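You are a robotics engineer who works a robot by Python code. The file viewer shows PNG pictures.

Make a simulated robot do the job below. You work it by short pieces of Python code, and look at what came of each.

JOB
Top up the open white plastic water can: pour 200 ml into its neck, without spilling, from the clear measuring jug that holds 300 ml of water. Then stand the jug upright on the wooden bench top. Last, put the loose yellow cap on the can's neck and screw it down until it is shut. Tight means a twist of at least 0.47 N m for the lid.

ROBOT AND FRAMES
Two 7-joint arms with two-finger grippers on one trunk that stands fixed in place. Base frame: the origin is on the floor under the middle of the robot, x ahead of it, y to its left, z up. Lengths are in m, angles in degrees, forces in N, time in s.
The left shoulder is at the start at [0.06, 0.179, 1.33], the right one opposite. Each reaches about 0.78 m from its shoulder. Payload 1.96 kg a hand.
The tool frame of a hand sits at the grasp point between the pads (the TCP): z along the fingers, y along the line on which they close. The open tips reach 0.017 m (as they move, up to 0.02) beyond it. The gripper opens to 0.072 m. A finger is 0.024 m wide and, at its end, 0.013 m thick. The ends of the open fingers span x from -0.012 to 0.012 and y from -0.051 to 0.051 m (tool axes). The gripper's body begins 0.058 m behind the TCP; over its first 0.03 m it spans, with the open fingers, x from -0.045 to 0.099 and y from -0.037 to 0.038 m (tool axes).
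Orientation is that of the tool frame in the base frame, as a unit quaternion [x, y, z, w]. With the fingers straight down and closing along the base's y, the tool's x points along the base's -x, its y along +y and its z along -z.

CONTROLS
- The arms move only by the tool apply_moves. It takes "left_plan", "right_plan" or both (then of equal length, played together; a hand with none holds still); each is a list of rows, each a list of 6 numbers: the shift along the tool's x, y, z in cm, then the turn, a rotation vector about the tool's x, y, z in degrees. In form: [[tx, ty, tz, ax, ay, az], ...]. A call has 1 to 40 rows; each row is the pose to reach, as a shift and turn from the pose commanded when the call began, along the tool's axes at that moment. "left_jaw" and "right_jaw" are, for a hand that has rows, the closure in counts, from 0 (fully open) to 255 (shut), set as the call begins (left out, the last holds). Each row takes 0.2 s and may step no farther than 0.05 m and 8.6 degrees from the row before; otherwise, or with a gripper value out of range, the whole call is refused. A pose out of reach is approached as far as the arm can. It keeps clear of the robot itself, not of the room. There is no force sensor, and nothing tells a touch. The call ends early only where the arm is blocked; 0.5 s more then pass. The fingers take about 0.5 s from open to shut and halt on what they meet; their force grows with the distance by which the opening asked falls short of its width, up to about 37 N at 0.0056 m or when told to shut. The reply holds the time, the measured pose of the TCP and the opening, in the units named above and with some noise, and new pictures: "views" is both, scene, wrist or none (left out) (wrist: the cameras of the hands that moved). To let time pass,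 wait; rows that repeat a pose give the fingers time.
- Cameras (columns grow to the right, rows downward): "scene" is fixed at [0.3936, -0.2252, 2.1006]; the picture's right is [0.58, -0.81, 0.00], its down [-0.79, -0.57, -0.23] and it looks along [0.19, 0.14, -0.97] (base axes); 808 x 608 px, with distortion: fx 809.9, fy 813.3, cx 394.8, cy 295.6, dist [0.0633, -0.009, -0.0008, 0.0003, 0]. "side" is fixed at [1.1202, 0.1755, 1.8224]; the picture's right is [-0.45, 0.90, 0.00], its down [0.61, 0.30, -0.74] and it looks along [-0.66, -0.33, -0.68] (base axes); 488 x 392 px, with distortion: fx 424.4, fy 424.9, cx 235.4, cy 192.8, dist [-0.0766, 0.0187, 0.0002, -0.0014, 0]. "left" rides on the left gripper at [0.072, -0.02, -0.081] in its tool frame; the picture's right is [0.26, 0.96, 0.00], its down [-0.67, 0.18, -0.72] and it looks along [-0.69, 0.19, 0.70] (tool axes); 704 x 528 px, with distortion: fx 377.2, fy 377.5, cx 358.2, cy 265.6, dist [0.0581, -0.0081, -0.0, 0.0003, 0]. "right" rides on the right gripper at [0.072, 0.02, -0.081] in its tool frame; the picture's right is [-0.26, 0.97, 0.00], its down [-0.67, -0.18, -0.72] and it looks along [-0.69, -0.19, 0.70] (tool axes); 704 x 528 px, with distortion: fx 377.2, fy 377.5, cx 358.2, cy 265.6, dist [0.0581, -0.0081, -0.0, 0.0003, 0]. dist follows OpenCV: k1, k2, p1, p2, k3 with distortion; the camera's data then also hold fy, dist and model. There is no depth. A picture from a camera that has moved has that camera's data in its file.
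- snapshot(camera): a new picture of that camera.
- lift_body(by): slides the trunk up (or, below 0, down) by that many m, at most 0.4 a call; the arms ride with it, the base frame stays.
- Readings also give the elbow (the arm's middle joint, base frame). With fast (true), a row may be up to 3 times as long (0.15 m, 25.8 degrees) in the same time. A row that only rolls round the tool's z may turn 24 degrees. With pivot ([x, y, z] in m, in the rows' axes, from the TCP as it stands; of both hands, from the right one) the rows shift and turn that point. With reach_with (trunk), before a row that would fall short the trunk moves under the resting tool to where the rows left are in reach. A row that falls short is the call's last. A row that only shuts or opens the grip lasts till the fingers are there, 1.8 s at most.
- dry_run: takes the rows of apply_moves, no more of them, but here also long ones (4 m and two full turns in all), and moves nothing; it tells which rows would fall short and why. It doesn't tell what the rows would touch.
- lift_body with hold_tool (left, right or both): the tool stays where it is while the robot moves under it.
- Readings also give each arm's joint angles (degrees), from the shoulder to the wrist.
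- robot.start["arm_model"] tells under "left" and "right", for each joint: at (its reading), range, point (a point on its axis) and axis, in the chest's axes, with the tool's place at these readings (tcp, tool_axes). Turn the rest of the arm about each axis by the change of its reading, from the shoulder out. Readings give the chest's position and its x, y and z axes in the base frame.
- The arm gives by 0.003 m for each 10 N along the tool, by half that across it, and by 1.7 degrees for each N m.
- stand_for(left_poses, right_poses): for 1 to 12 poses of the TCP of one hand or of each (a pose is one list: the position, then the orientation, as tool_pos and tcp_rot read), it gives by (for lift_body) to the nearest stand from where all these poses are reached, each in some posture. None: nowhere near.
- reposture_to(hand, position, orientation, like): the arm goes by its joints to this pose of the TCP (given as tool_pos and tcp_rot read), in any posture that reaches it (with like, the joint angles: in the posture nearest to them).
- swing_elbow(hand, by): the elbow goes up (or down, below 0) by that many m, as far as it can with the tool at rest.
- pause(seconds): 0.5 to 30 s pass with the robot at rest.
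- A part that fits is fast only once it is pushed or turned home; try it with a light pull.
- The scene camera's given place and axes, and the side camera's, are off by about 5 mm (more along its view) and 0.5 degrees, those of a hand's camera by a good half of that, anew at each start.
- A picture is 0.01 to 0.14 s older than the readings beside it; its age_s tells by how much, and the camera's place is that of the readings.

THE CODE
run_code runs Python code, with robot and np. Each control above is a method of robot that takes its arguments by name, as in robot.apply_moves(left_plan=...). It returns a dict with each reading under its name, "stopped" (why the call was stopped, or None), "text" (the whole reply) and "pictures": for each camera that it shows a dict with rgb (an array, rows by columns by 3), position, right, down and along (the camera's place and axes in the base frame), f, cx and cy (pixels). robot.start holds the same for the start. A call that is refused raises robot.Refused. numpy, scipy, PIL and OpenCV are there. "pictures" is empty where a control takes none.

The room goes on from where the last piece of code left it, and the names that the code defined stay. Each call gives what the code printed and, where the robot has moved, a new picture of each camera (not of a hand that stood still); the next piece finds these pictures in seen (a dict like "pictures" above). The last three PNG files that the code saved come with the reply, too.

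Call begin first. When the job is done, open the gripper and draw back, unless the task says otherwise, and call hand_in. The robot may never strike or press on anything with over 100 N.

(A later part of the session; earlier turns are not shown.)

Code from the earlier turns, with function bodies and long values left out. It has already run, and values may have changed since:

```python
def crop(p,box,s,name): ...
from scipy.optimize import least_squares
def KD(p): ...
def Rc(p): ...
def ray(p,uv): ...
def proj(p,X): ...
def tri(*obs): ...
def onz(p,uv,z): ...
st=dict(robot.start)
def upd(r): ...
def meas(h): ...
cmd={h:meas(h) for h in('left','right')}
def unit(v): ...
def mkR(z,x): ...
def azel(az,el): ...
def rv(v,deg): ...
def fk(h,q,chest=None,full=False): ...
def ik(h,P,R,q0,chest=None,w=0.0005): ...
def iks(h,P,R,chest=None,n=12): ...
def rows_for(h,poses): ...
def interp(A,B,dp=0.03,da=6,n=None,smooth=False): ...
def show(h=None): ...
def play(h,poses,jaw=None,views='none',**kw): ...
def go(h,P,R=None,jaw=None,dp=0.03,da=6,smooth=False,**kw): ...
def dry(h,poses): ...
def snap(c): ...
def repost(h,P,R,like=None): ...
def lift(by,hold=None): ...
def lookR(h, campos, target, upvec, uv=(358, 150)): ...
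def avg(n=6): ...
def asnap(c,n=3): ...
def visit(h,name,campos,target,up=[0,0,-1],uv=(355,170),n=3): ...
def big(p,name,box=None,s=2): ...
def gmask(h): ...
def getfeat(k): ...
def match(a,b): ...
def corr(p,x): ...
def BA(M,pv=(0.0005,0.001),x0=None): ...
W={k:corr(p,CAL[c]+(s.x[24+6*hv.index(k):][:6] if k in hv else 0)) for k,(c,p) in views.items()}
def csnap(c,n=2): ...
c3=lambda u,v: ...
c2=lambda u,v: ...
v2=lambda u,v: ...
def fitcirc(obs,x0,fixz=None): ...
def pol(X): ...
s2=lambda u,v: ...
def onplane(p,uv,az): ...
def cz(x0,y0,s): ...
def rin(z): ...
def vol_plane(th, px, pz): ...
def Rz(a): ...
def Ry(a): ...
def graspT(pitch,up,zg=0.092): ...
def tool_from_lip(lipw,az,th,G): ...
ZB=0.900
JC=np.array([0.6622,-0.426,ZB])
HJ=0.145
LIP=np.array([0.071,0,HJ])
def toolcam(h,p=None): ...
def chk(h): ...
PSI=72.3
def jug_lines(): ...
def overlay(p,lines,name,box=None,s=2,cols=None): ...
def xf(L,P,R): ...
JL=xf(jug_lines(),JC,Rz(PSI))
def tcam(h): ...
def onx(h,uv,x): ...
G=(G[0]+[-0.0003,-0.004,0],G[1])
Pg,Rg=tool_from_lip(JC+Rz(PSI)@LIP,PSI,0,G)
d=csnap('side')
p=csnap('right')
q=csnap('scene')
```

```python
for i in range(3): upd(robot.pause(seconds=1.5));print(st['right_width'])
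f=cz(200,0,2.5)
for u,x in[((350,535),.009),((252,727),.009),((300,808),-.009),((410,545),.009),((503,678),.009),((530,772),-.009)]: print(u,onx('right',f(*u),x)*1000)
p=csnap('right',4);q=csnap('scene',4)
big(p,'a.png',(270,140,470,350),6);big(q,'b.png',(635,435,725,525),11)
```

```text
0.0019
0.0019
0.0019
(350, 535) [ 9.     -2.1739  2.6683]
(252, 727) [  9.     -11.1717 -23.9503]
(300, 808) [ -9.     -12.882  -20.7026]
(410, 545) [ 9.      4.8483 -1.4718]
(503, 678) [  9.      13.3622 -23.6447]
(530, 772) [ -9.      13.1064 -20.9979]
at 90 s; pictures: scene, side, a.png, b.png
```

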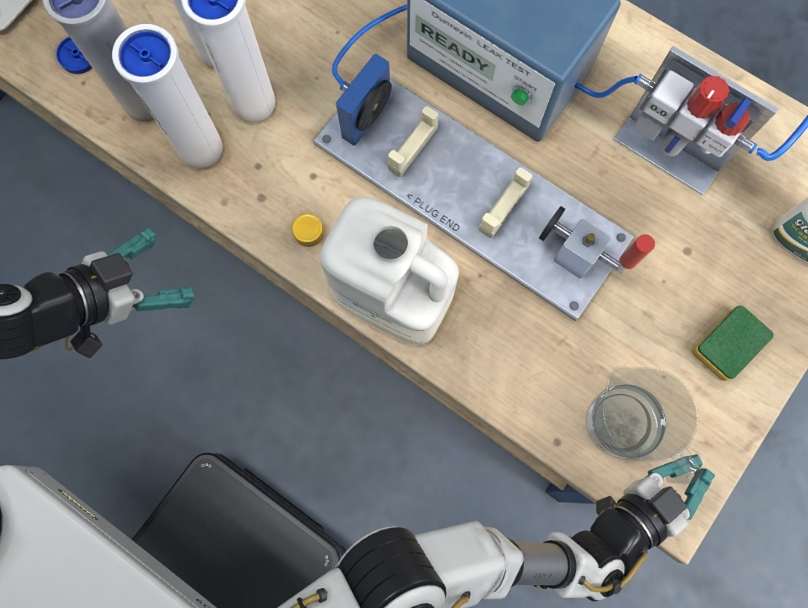

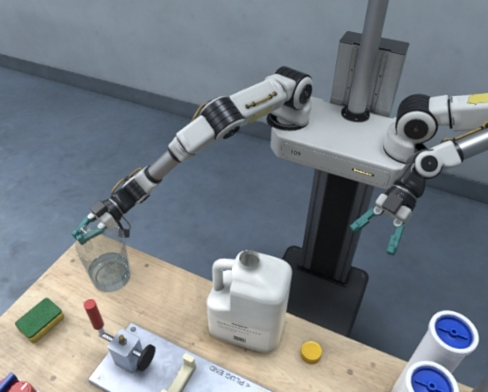

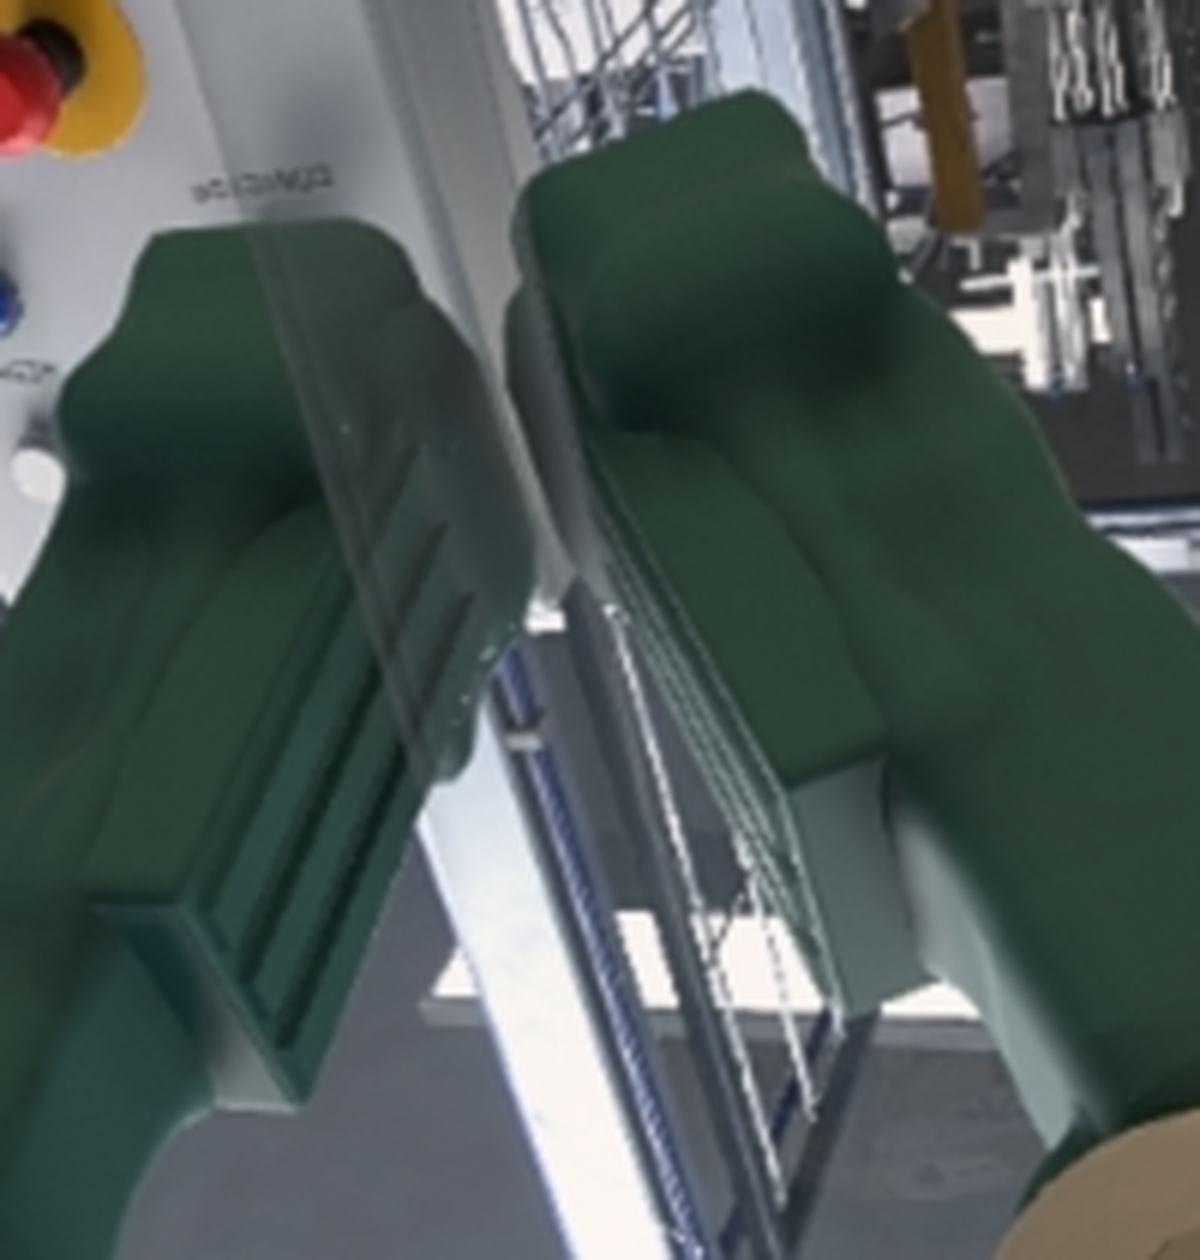

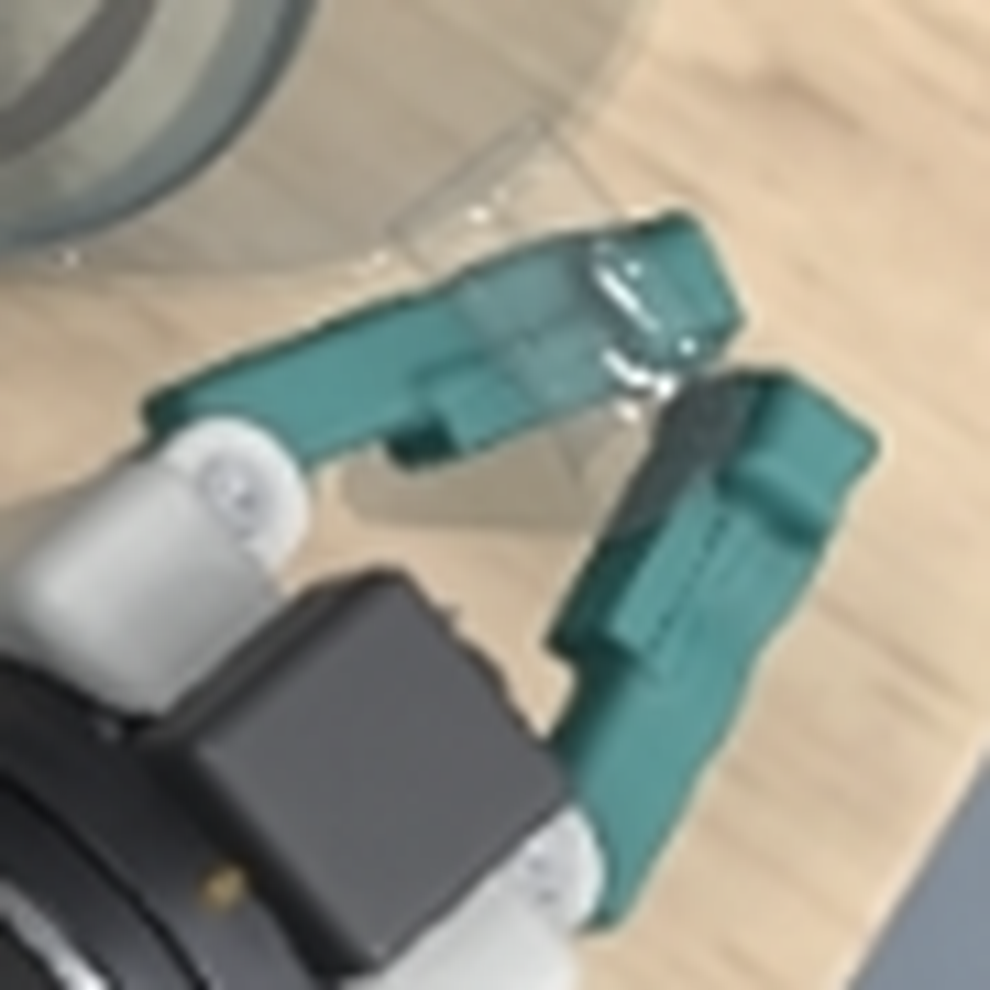

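```python
pA=p;qA=q;dA=csnap('side',3)
go('right',Pg+[0,0,0.015],dp=0.002,smooth=True);upd(robot.pause(seconds=2));show('right');chk('right')
p=csnap('right',3);q=csnap('scene',3);d=csnap('side',3)
JL2=xf(jug_lines(),JC+[-0.002,0,0.015],Rz(PSI-3))
overlay(p,JL2,'a.png',(200,0,704,400),2.5)
overlay(q,JL2,'b.png',(570,350,740,570),5)
overlay(d,JL2,'c.png',(60,190,160,310),8)
```

```text
right [ 0.6398 -0.5179  1.0134] z [ 0.9329 -0.2949 -0.2068] x [-0.1991  0.0563 -0.9784] w 0.0014 q [14.4, 77.8, -33.4, 69.4, -13.9, -48.2, 40.4] err mm [ 2.5 -0.8 -1.6] deg [-0.4  0.   0.2] chest 1.2242 t 94.5
right by camera [ 0.639  -0.5185  1.0142] vs cmd mm [ 1.7 -1.5 -0.8] deg [-0.37  0.    0.16]
at 94 s; pictures: scene, right, side, a.png, b.png, c.png
```

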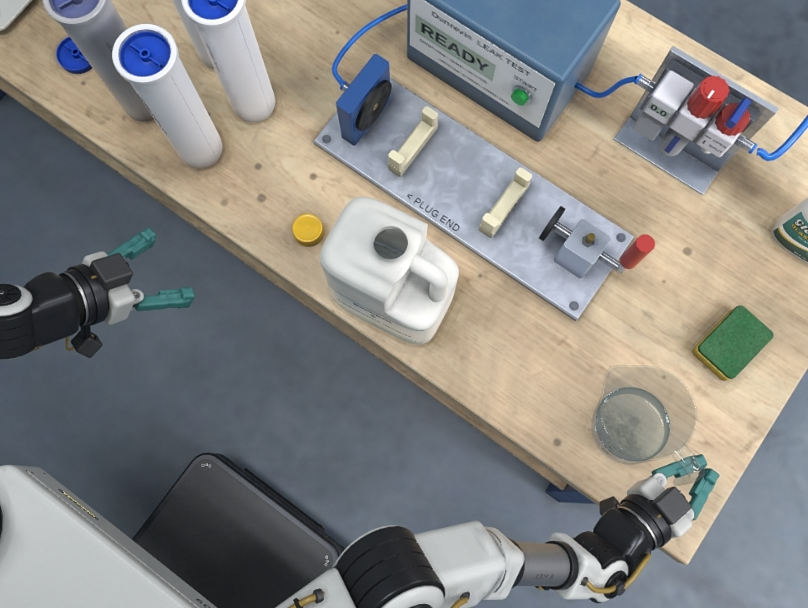

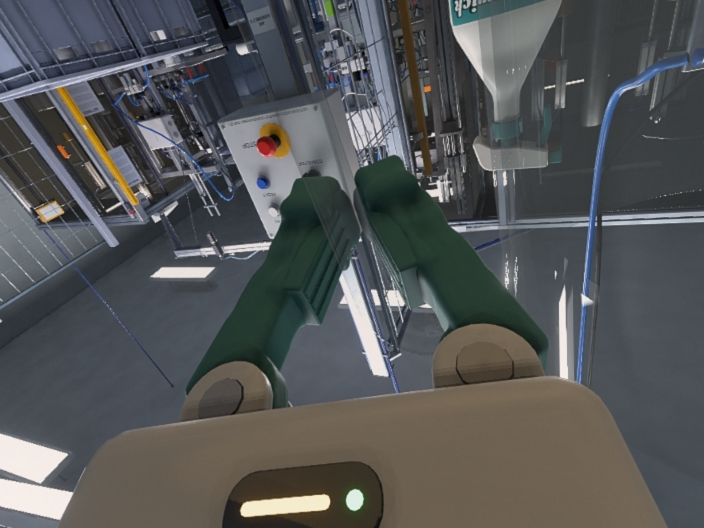

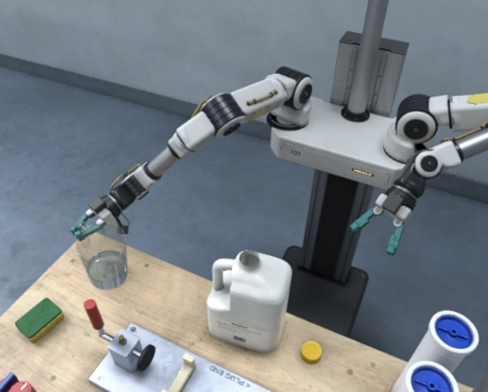

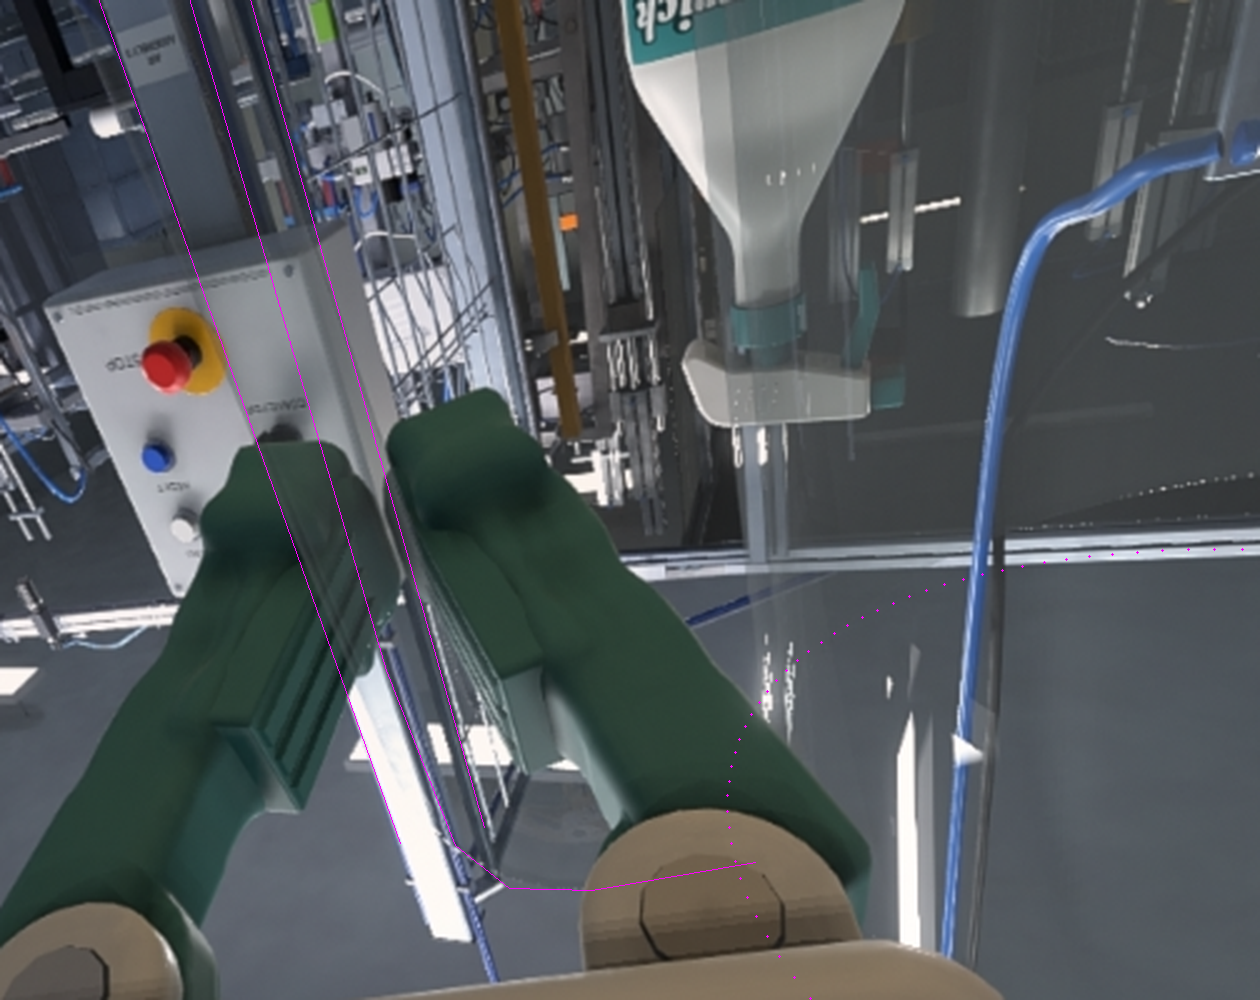

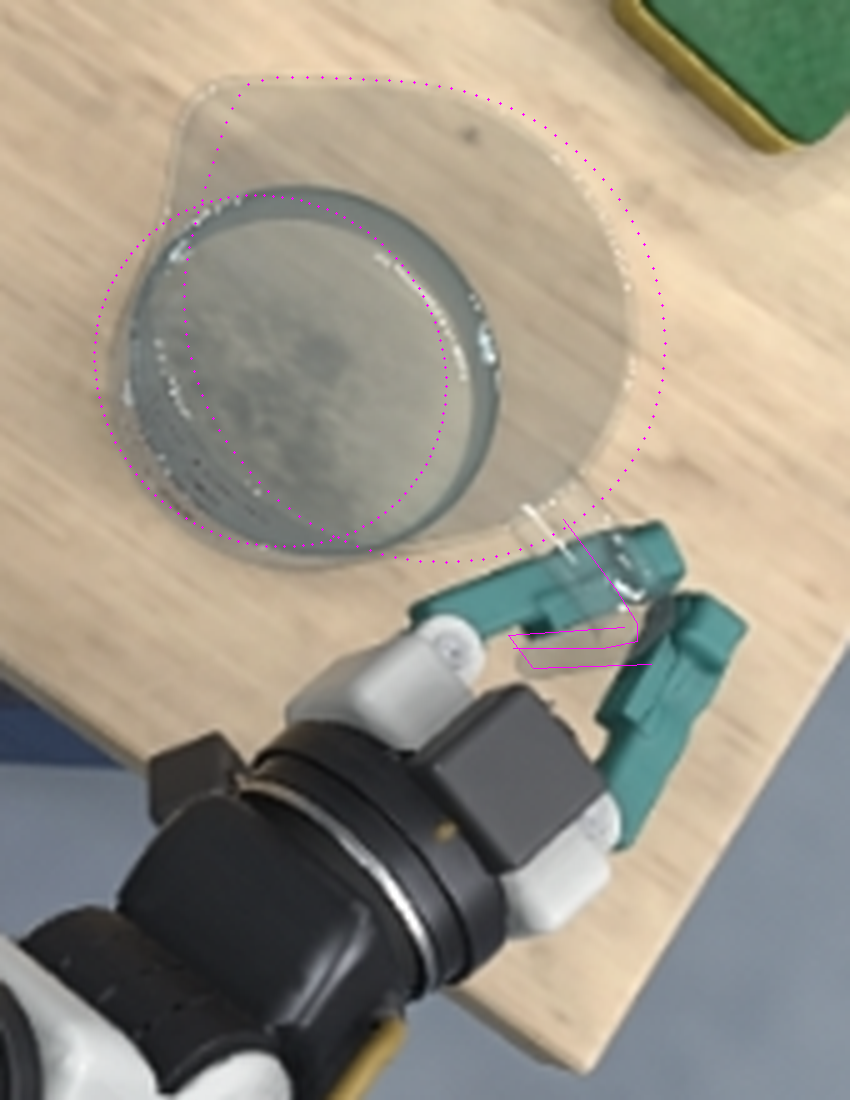

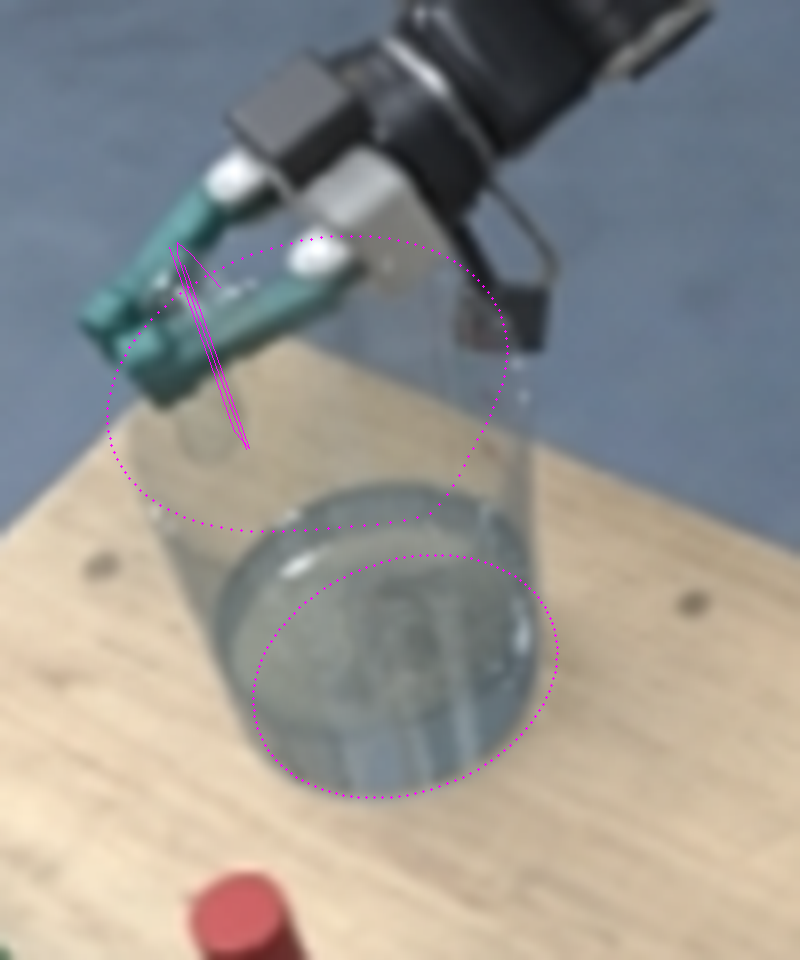

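```python
go('right',Pg,dp=0.002,smooth=True);upd(robot.pause(seconds=0.5));print(st['right_width'])
for j in(235,215,190,165):
    play('right',[cmd['right']]*2,jaw=j);print(j,st['right_width'])
upd(robot.pause(seconds=2))
p=csnap('right',3);q=csnap('scene',3)
big(q,'b.png',(570,350,740,520),6)
big(p,'a.png',(200,100,560,400),3.5)
```

```text
0.0013
235 0.0051
215 0.0111
190 0.0183
165 0.0252
at 103 s; pictures: scene, right, side, b.png, a.png
```

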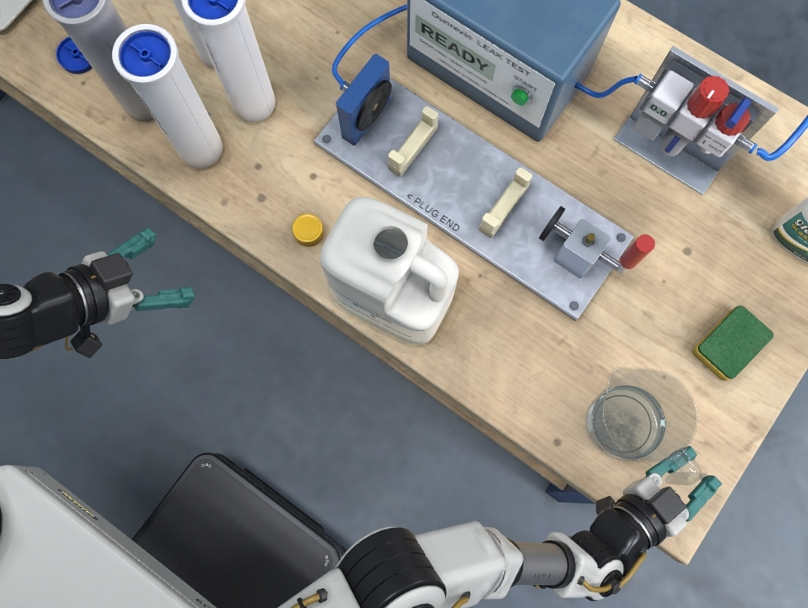

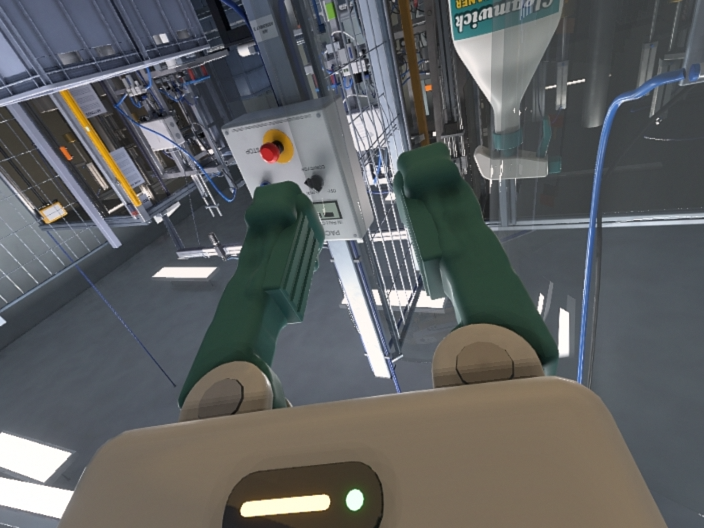

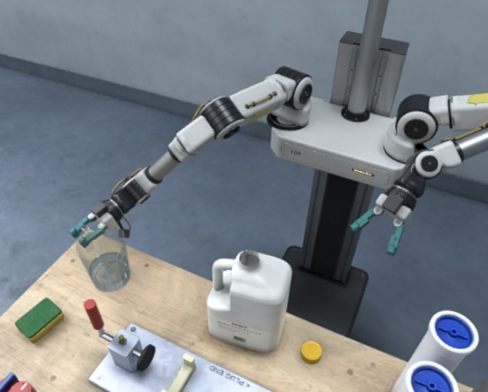

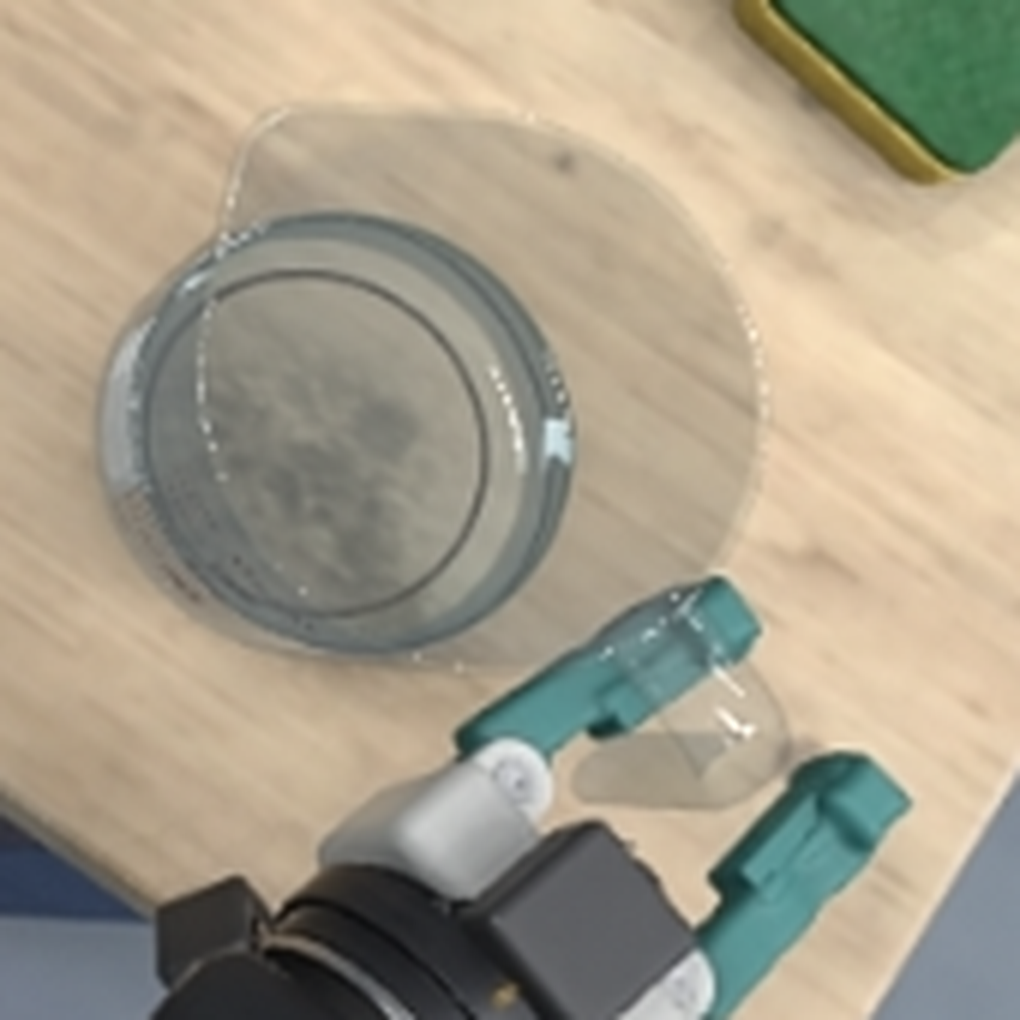

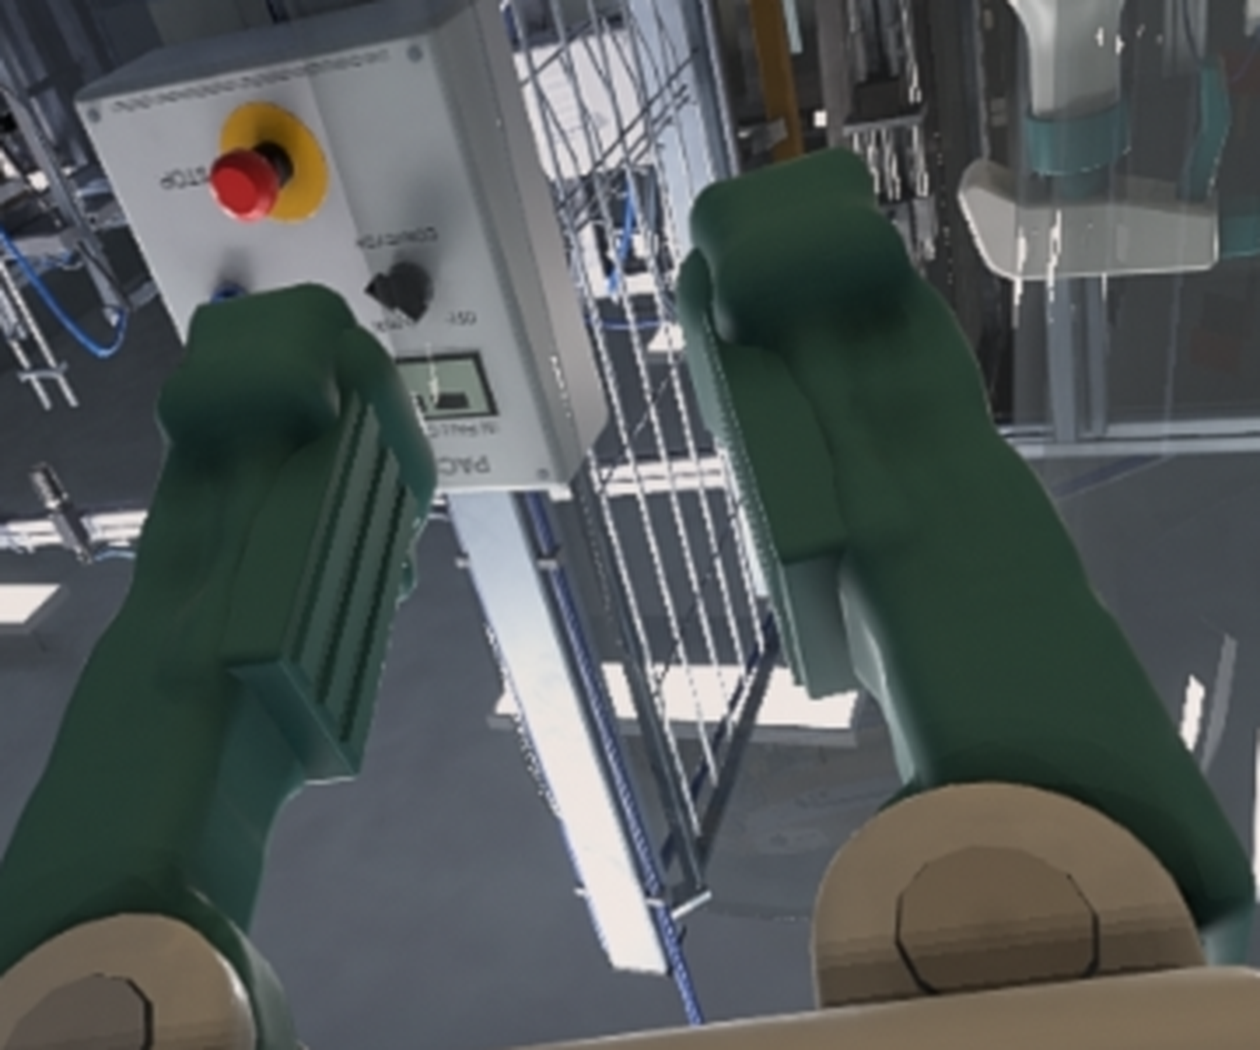

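```python
def rimpts(n=720):
    a=np.radians(np.linspace(-180,180,n));r=0.0592+0.0118*np.exp(-(np.abs(np.degrees(a))/17.)**1.5);return np.c_[r*np.cos(a),r*np.sin(a),np.full(n,HJ)]
def circ(r,z,n=720):
    a=np.linspace(-np.pi,np.pi,n);return np.c_[r*np.cos(a),r*np.sin(a),np.full(n,z)]
def curve_res(p,pts3,uvs):
    U=proj(p,pts3);out=[]
    for u in uvs:
        i=np.argmin(((U-u)**2).sum(1));t=U[min(i+1,len(U)-1)]-U[max(i-1,0)];t/=np.linalg.norm(t)+1e-12;d=np.array(u)-U[i];out.append(t[0]*d[1]-t[1]*d[0])
    return np.array(out)
f=cz(570,350,6);uv=[f(*u) for u in[(232,190),(243,155),(270,118),(300,104),(400,107),(530,120),(620,158),(700,235),(750,320),(766,400),(755,510),(720,570),(610,652),(460,668),(205,420),(203,350),(222,478),(302,592)]]
tip0=onz(W['S'],cz(570,350,5)(498,640),0.935);tip1=onz(q,f(572,782),0.935);tj=Rz(PSI).T@(tip0-JC)
def rs(x):
    P=np.array([x[0],x[1],ZB]);R=Rz(x[2]);return np.r_[curve_res(q,rimpts()@R.T+P,uv),((R@tj+P-tip1)[:2])/0.0007]
s1=least_squares(rs,[0.66,-0.426,69],x_scale=[.001,.001,1]);print(s1.x,np.round(s1.fun,1))
JC=np.array([s1.x[0],s1.x[1],ZB]);PSI=s1.x[2]
G=graspT(4,-1,0.113);G=(G[0]+[0,0.004,0],G[1])
Pg,Rg=tool_from_lip(JC+Rz(PSI)@LIP,PSI,0,G);print(Pg,Rg[:,2],cmd['right'][0])
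cmd['right']=(cmd['right'][0]+[0.001,-0.0007,-0.0003],cmd['right'][1])
go('right',Pg-[0,0,0.004],Rg,dp=0.003,da=1.5,smooth=True);upd(robot.pause(seconds=0.5));show('right');chk('right')
p=csnap('right',3);q=csnap('scene',3);JL=xf(jug_lines(),JC,Rz(PSI))
overlay(q,JL,'b.png',(570,350,740,520),6)
overlay(p,JL,'a.png',(200,100,560,400),3.5)
```

```text
[ 0.66   -0.4248 69.703 ] [ 0.6  0.7 -0.4 -0.1 -0.5 -0.3 -0.1 -0.6 -0.  -0.1  0.8  0.3 -0.4 -0.5 -0.3 -0.7 -0.3 -0.3  0.  -0.4]
[ 0.6236 -0.5115  1.013 ] [ 0.9356 -0.346  -0.0698] [ 0.6373 -0.5171  1.    ]
right [ 0.6238 -0.5105  1.0093] z [ 0.9375 -0.3407 -0.0709] x [-0.0655  0.0273 -0.9975] w 0.0252 q [12.2, 80.8, -34.0, 72.7, -1.0, -57.5, 34.2] err mm [0.2 1.  0.3] deg [ 0.2 -0.   0.3] chest 1.2245 t 106.1
right by camera [ 0.6232 -0.5125  1.0092] vs cmd mm [-0.4 -0.9  0.2] deg [ 0.18 -0.05  0.22]
at 106 s; pictures: scene, right, side, b.png, a.png
```

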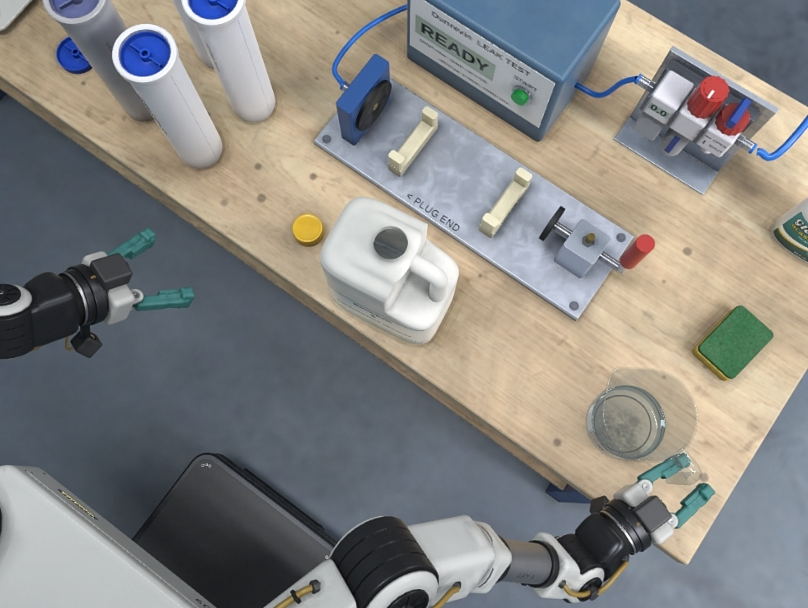

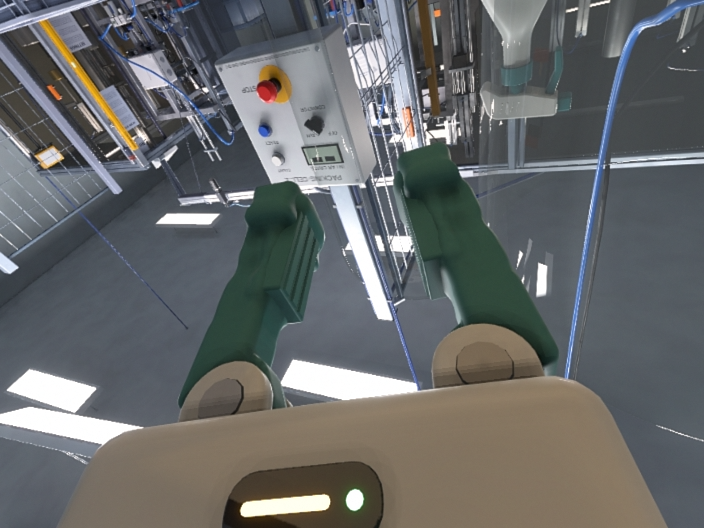

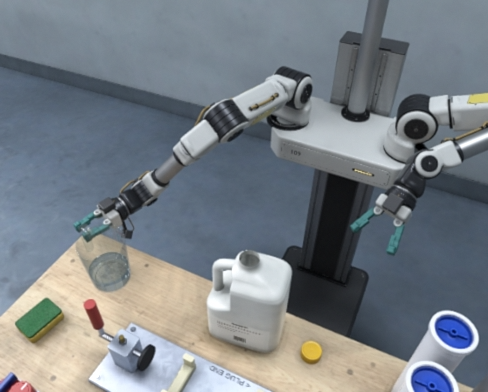

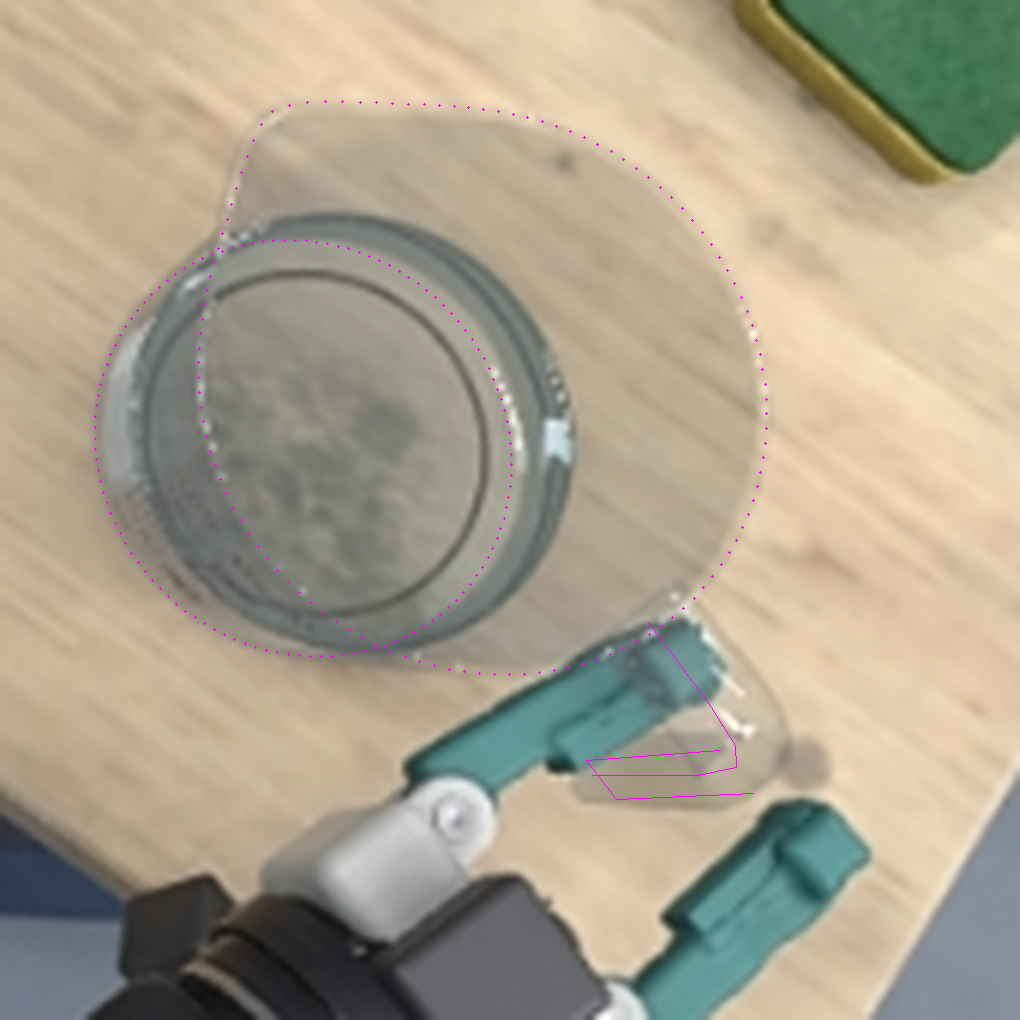

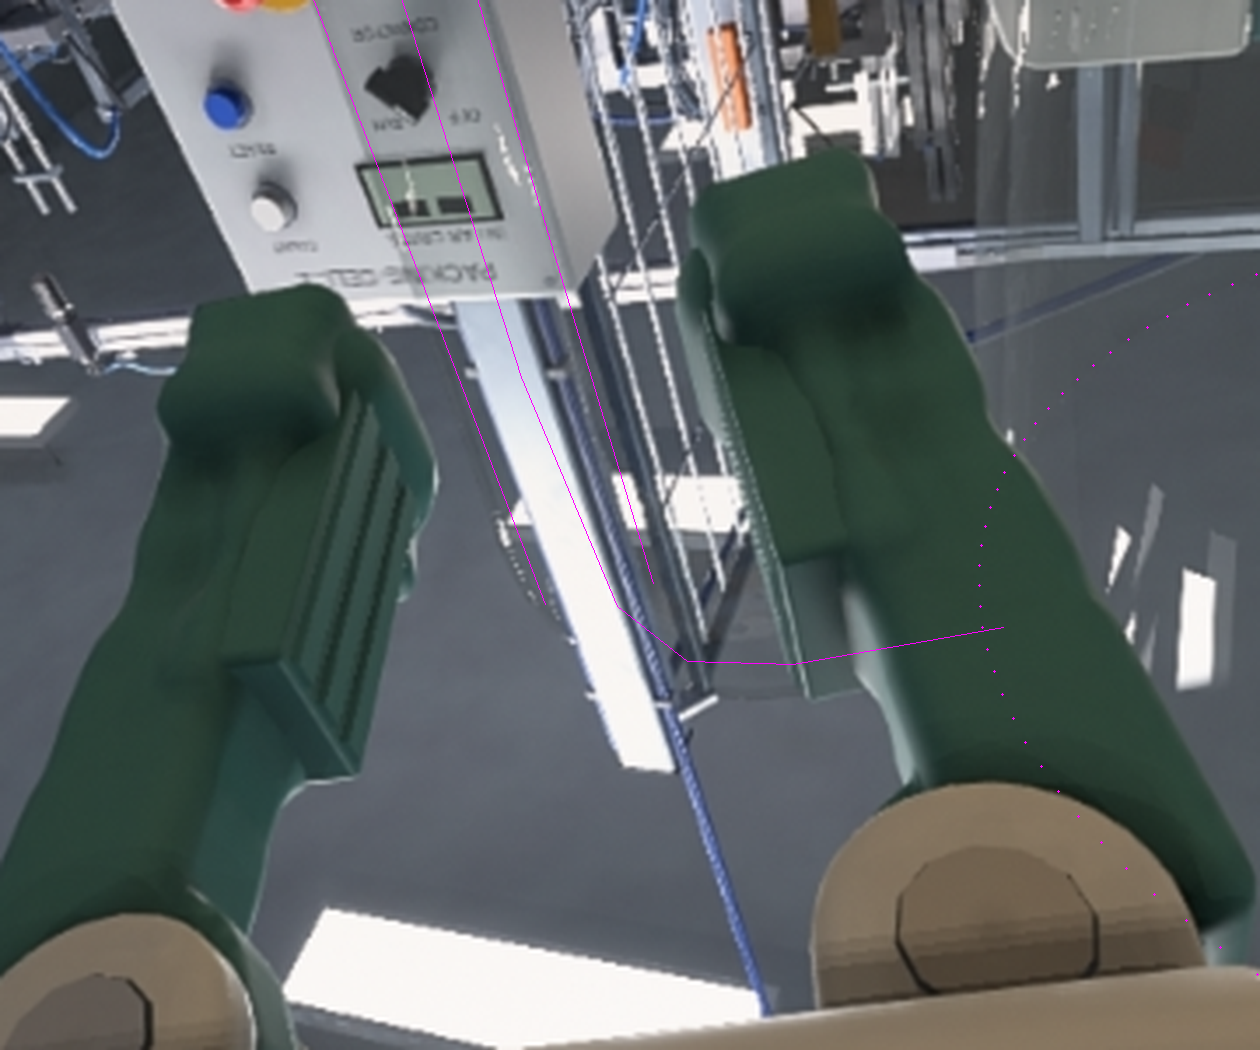

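```python
G=graspT(4,-1,0.114);G=(G[0]+[-0.0005,0.002,0],G[1])
Pg,Rg=tool_from_lip(JC+Rz(PSI)@LIP,PSI,0,G)
go('right',Pg,Rg,dp=0.002,smooth=True,jaw=190)
q=csnap('scene',2);overlay(q,JL,'c.png',(570,350,740,520),6)
for j in(205,218,230,255):
    play('right',[cmd['right']]*3,jaw=j);print(j,st['right_width'])
upd(robot.pause(seconds=1.5));show('right');chk('right')
p=csnap('right',3);q=csnap('scene',3)
overlay(q,JL,'b.png',(570,350,740,520),6)
overlay(p,JL,'a.png',(200,100,560,400),3.5)
```

```text
205 0.0145
218 0.0101
230 0.0094
255 0.0094
right [ 0.6254 -0.5117  1.0142] z [ 0.9331 -0.3529 -0.0686] x [-0.0676  0.0152 -0.9976] w 0.0094 q [11.8, 80.2, -34.1, 72.9, -0.4, -56.8, 33.3] err mm [0.1 1.  0.2] deg [-0.5  0.1 -0.4] chest 1.2245 t 113.3
right by camera [ 0.625  -0.5118  1.0143] vs cmd mm [-0.4  1.   0.3] deg [-0.46  0.02 -0.13]
at 113 s; pictures: scene, right, side, c.png, b.png, a.png
```

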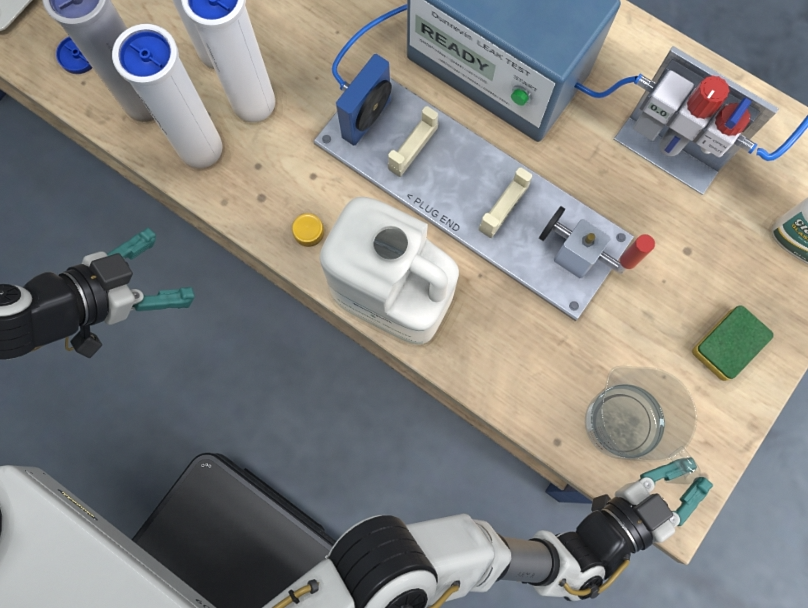

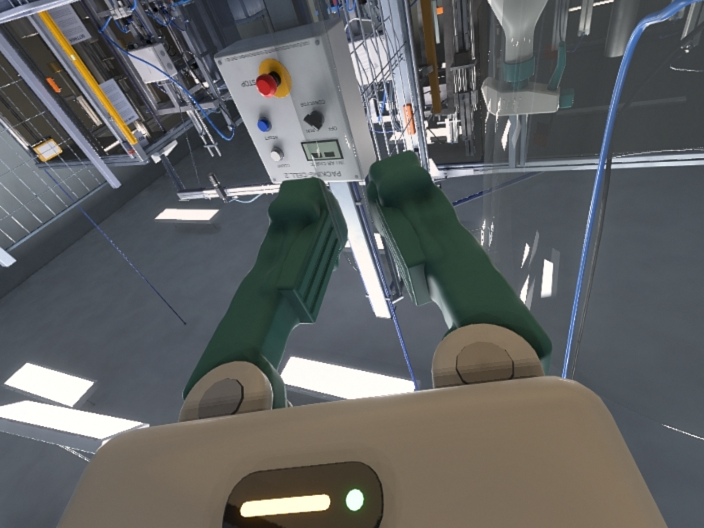

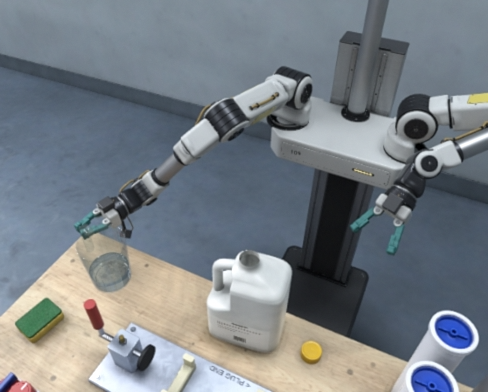

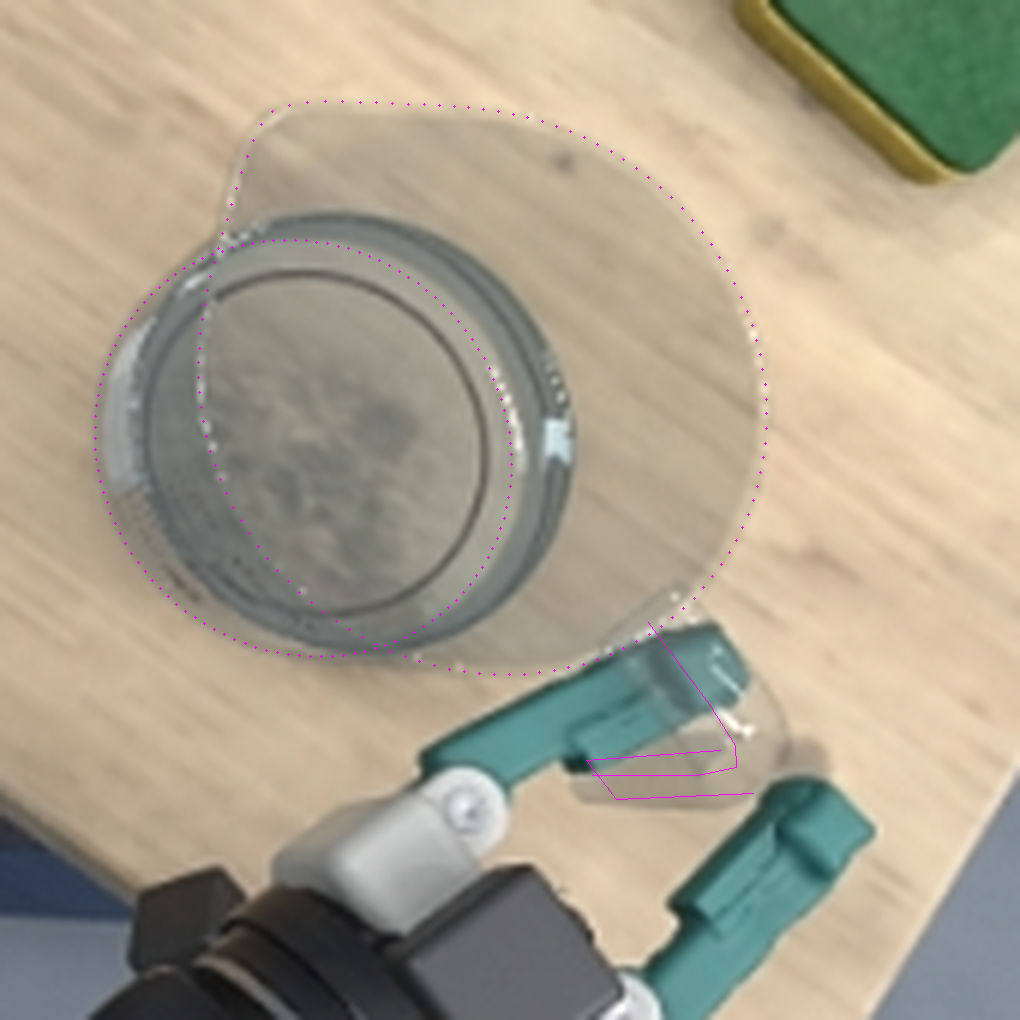

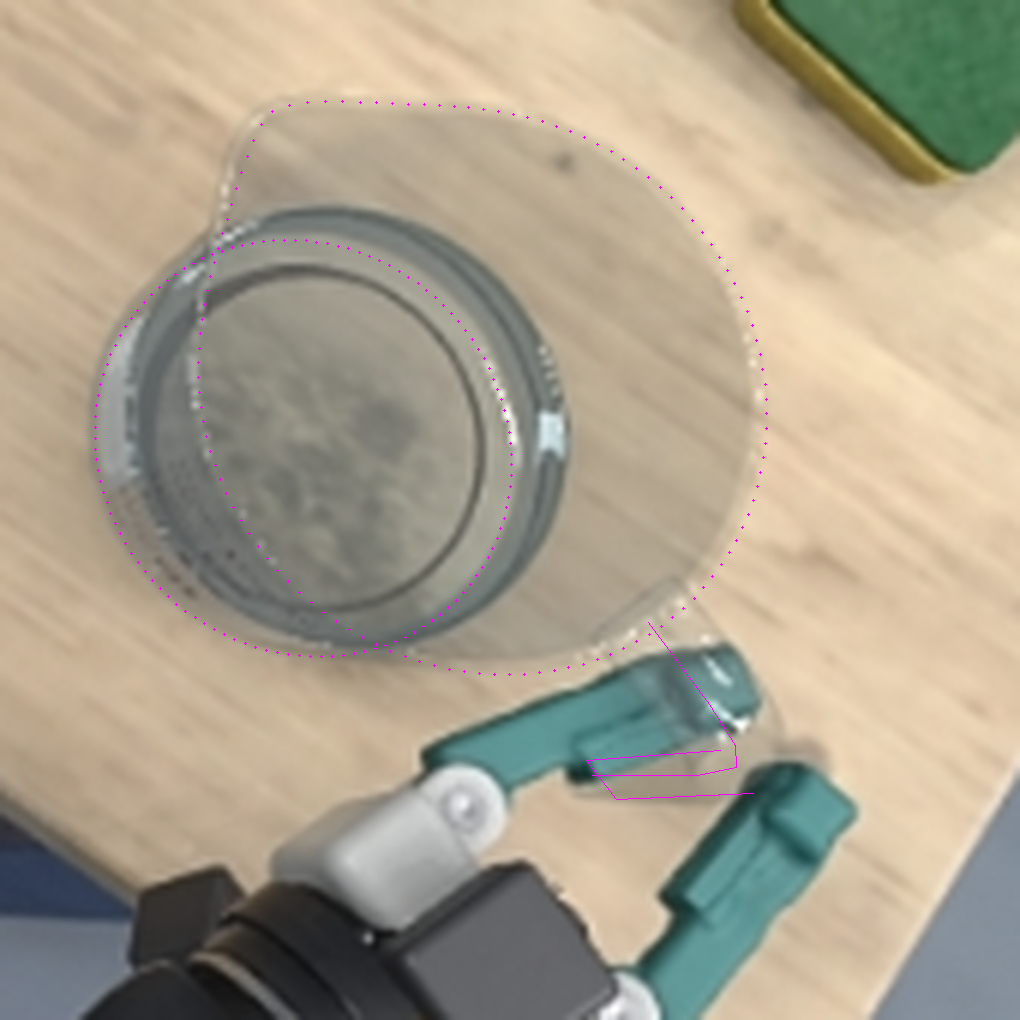

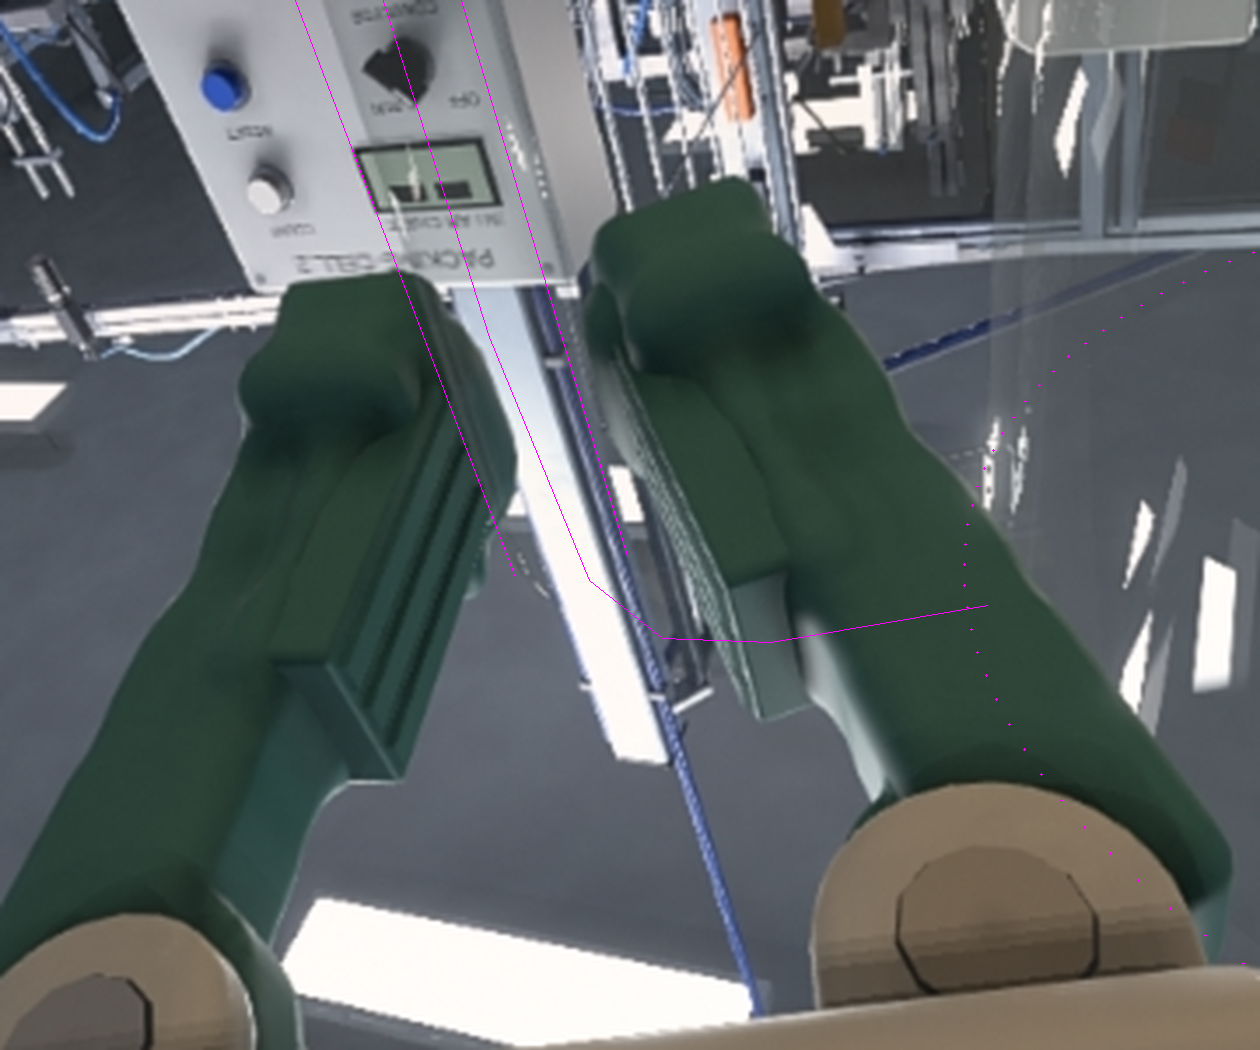

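```python
go('right',Pg+[0,0,0.02],dp=0.002,smooth=True);upd(robot.pause(seconds=2));show('right');chk('right')
p=csnap('right',3);q=csnap('scene',3);d=csnap('side',3)
JL2=xf(jug_lines(),JC+[-0.001,0.001,0.02],Rz(PSI))
overlay(p,JL2,'a.png',(200,0,704,400),2.5)
overlay(q,JL2,'b.png',(570,350,740,520),6)
overlay(d,JL2,'c.png',(60,190,160,310),8)
```

```text
right [ 0.6247 -0.5108  1.0342] z [ 0.9341 -0.3499 -0.0706] x [-0.0656  0.0262 -0.9975] w 0.0103 q [11.1, 76.6, -34.6, 76.2, -2.3, -56.7, 34.8] err mm [-0.6  1.9  0.2] deg [ 0.1  0.  -0.2] chest 1.2241 t 118.7
right by camera [ 0.6246 -0.5128  1.0338] vs cmd mm [-0.7 -0.  -0.2] deg [ 0.07 -0.08 -0.19]
at 119 s; pictures: scene, right, side, a.png, b.png, c.png
```

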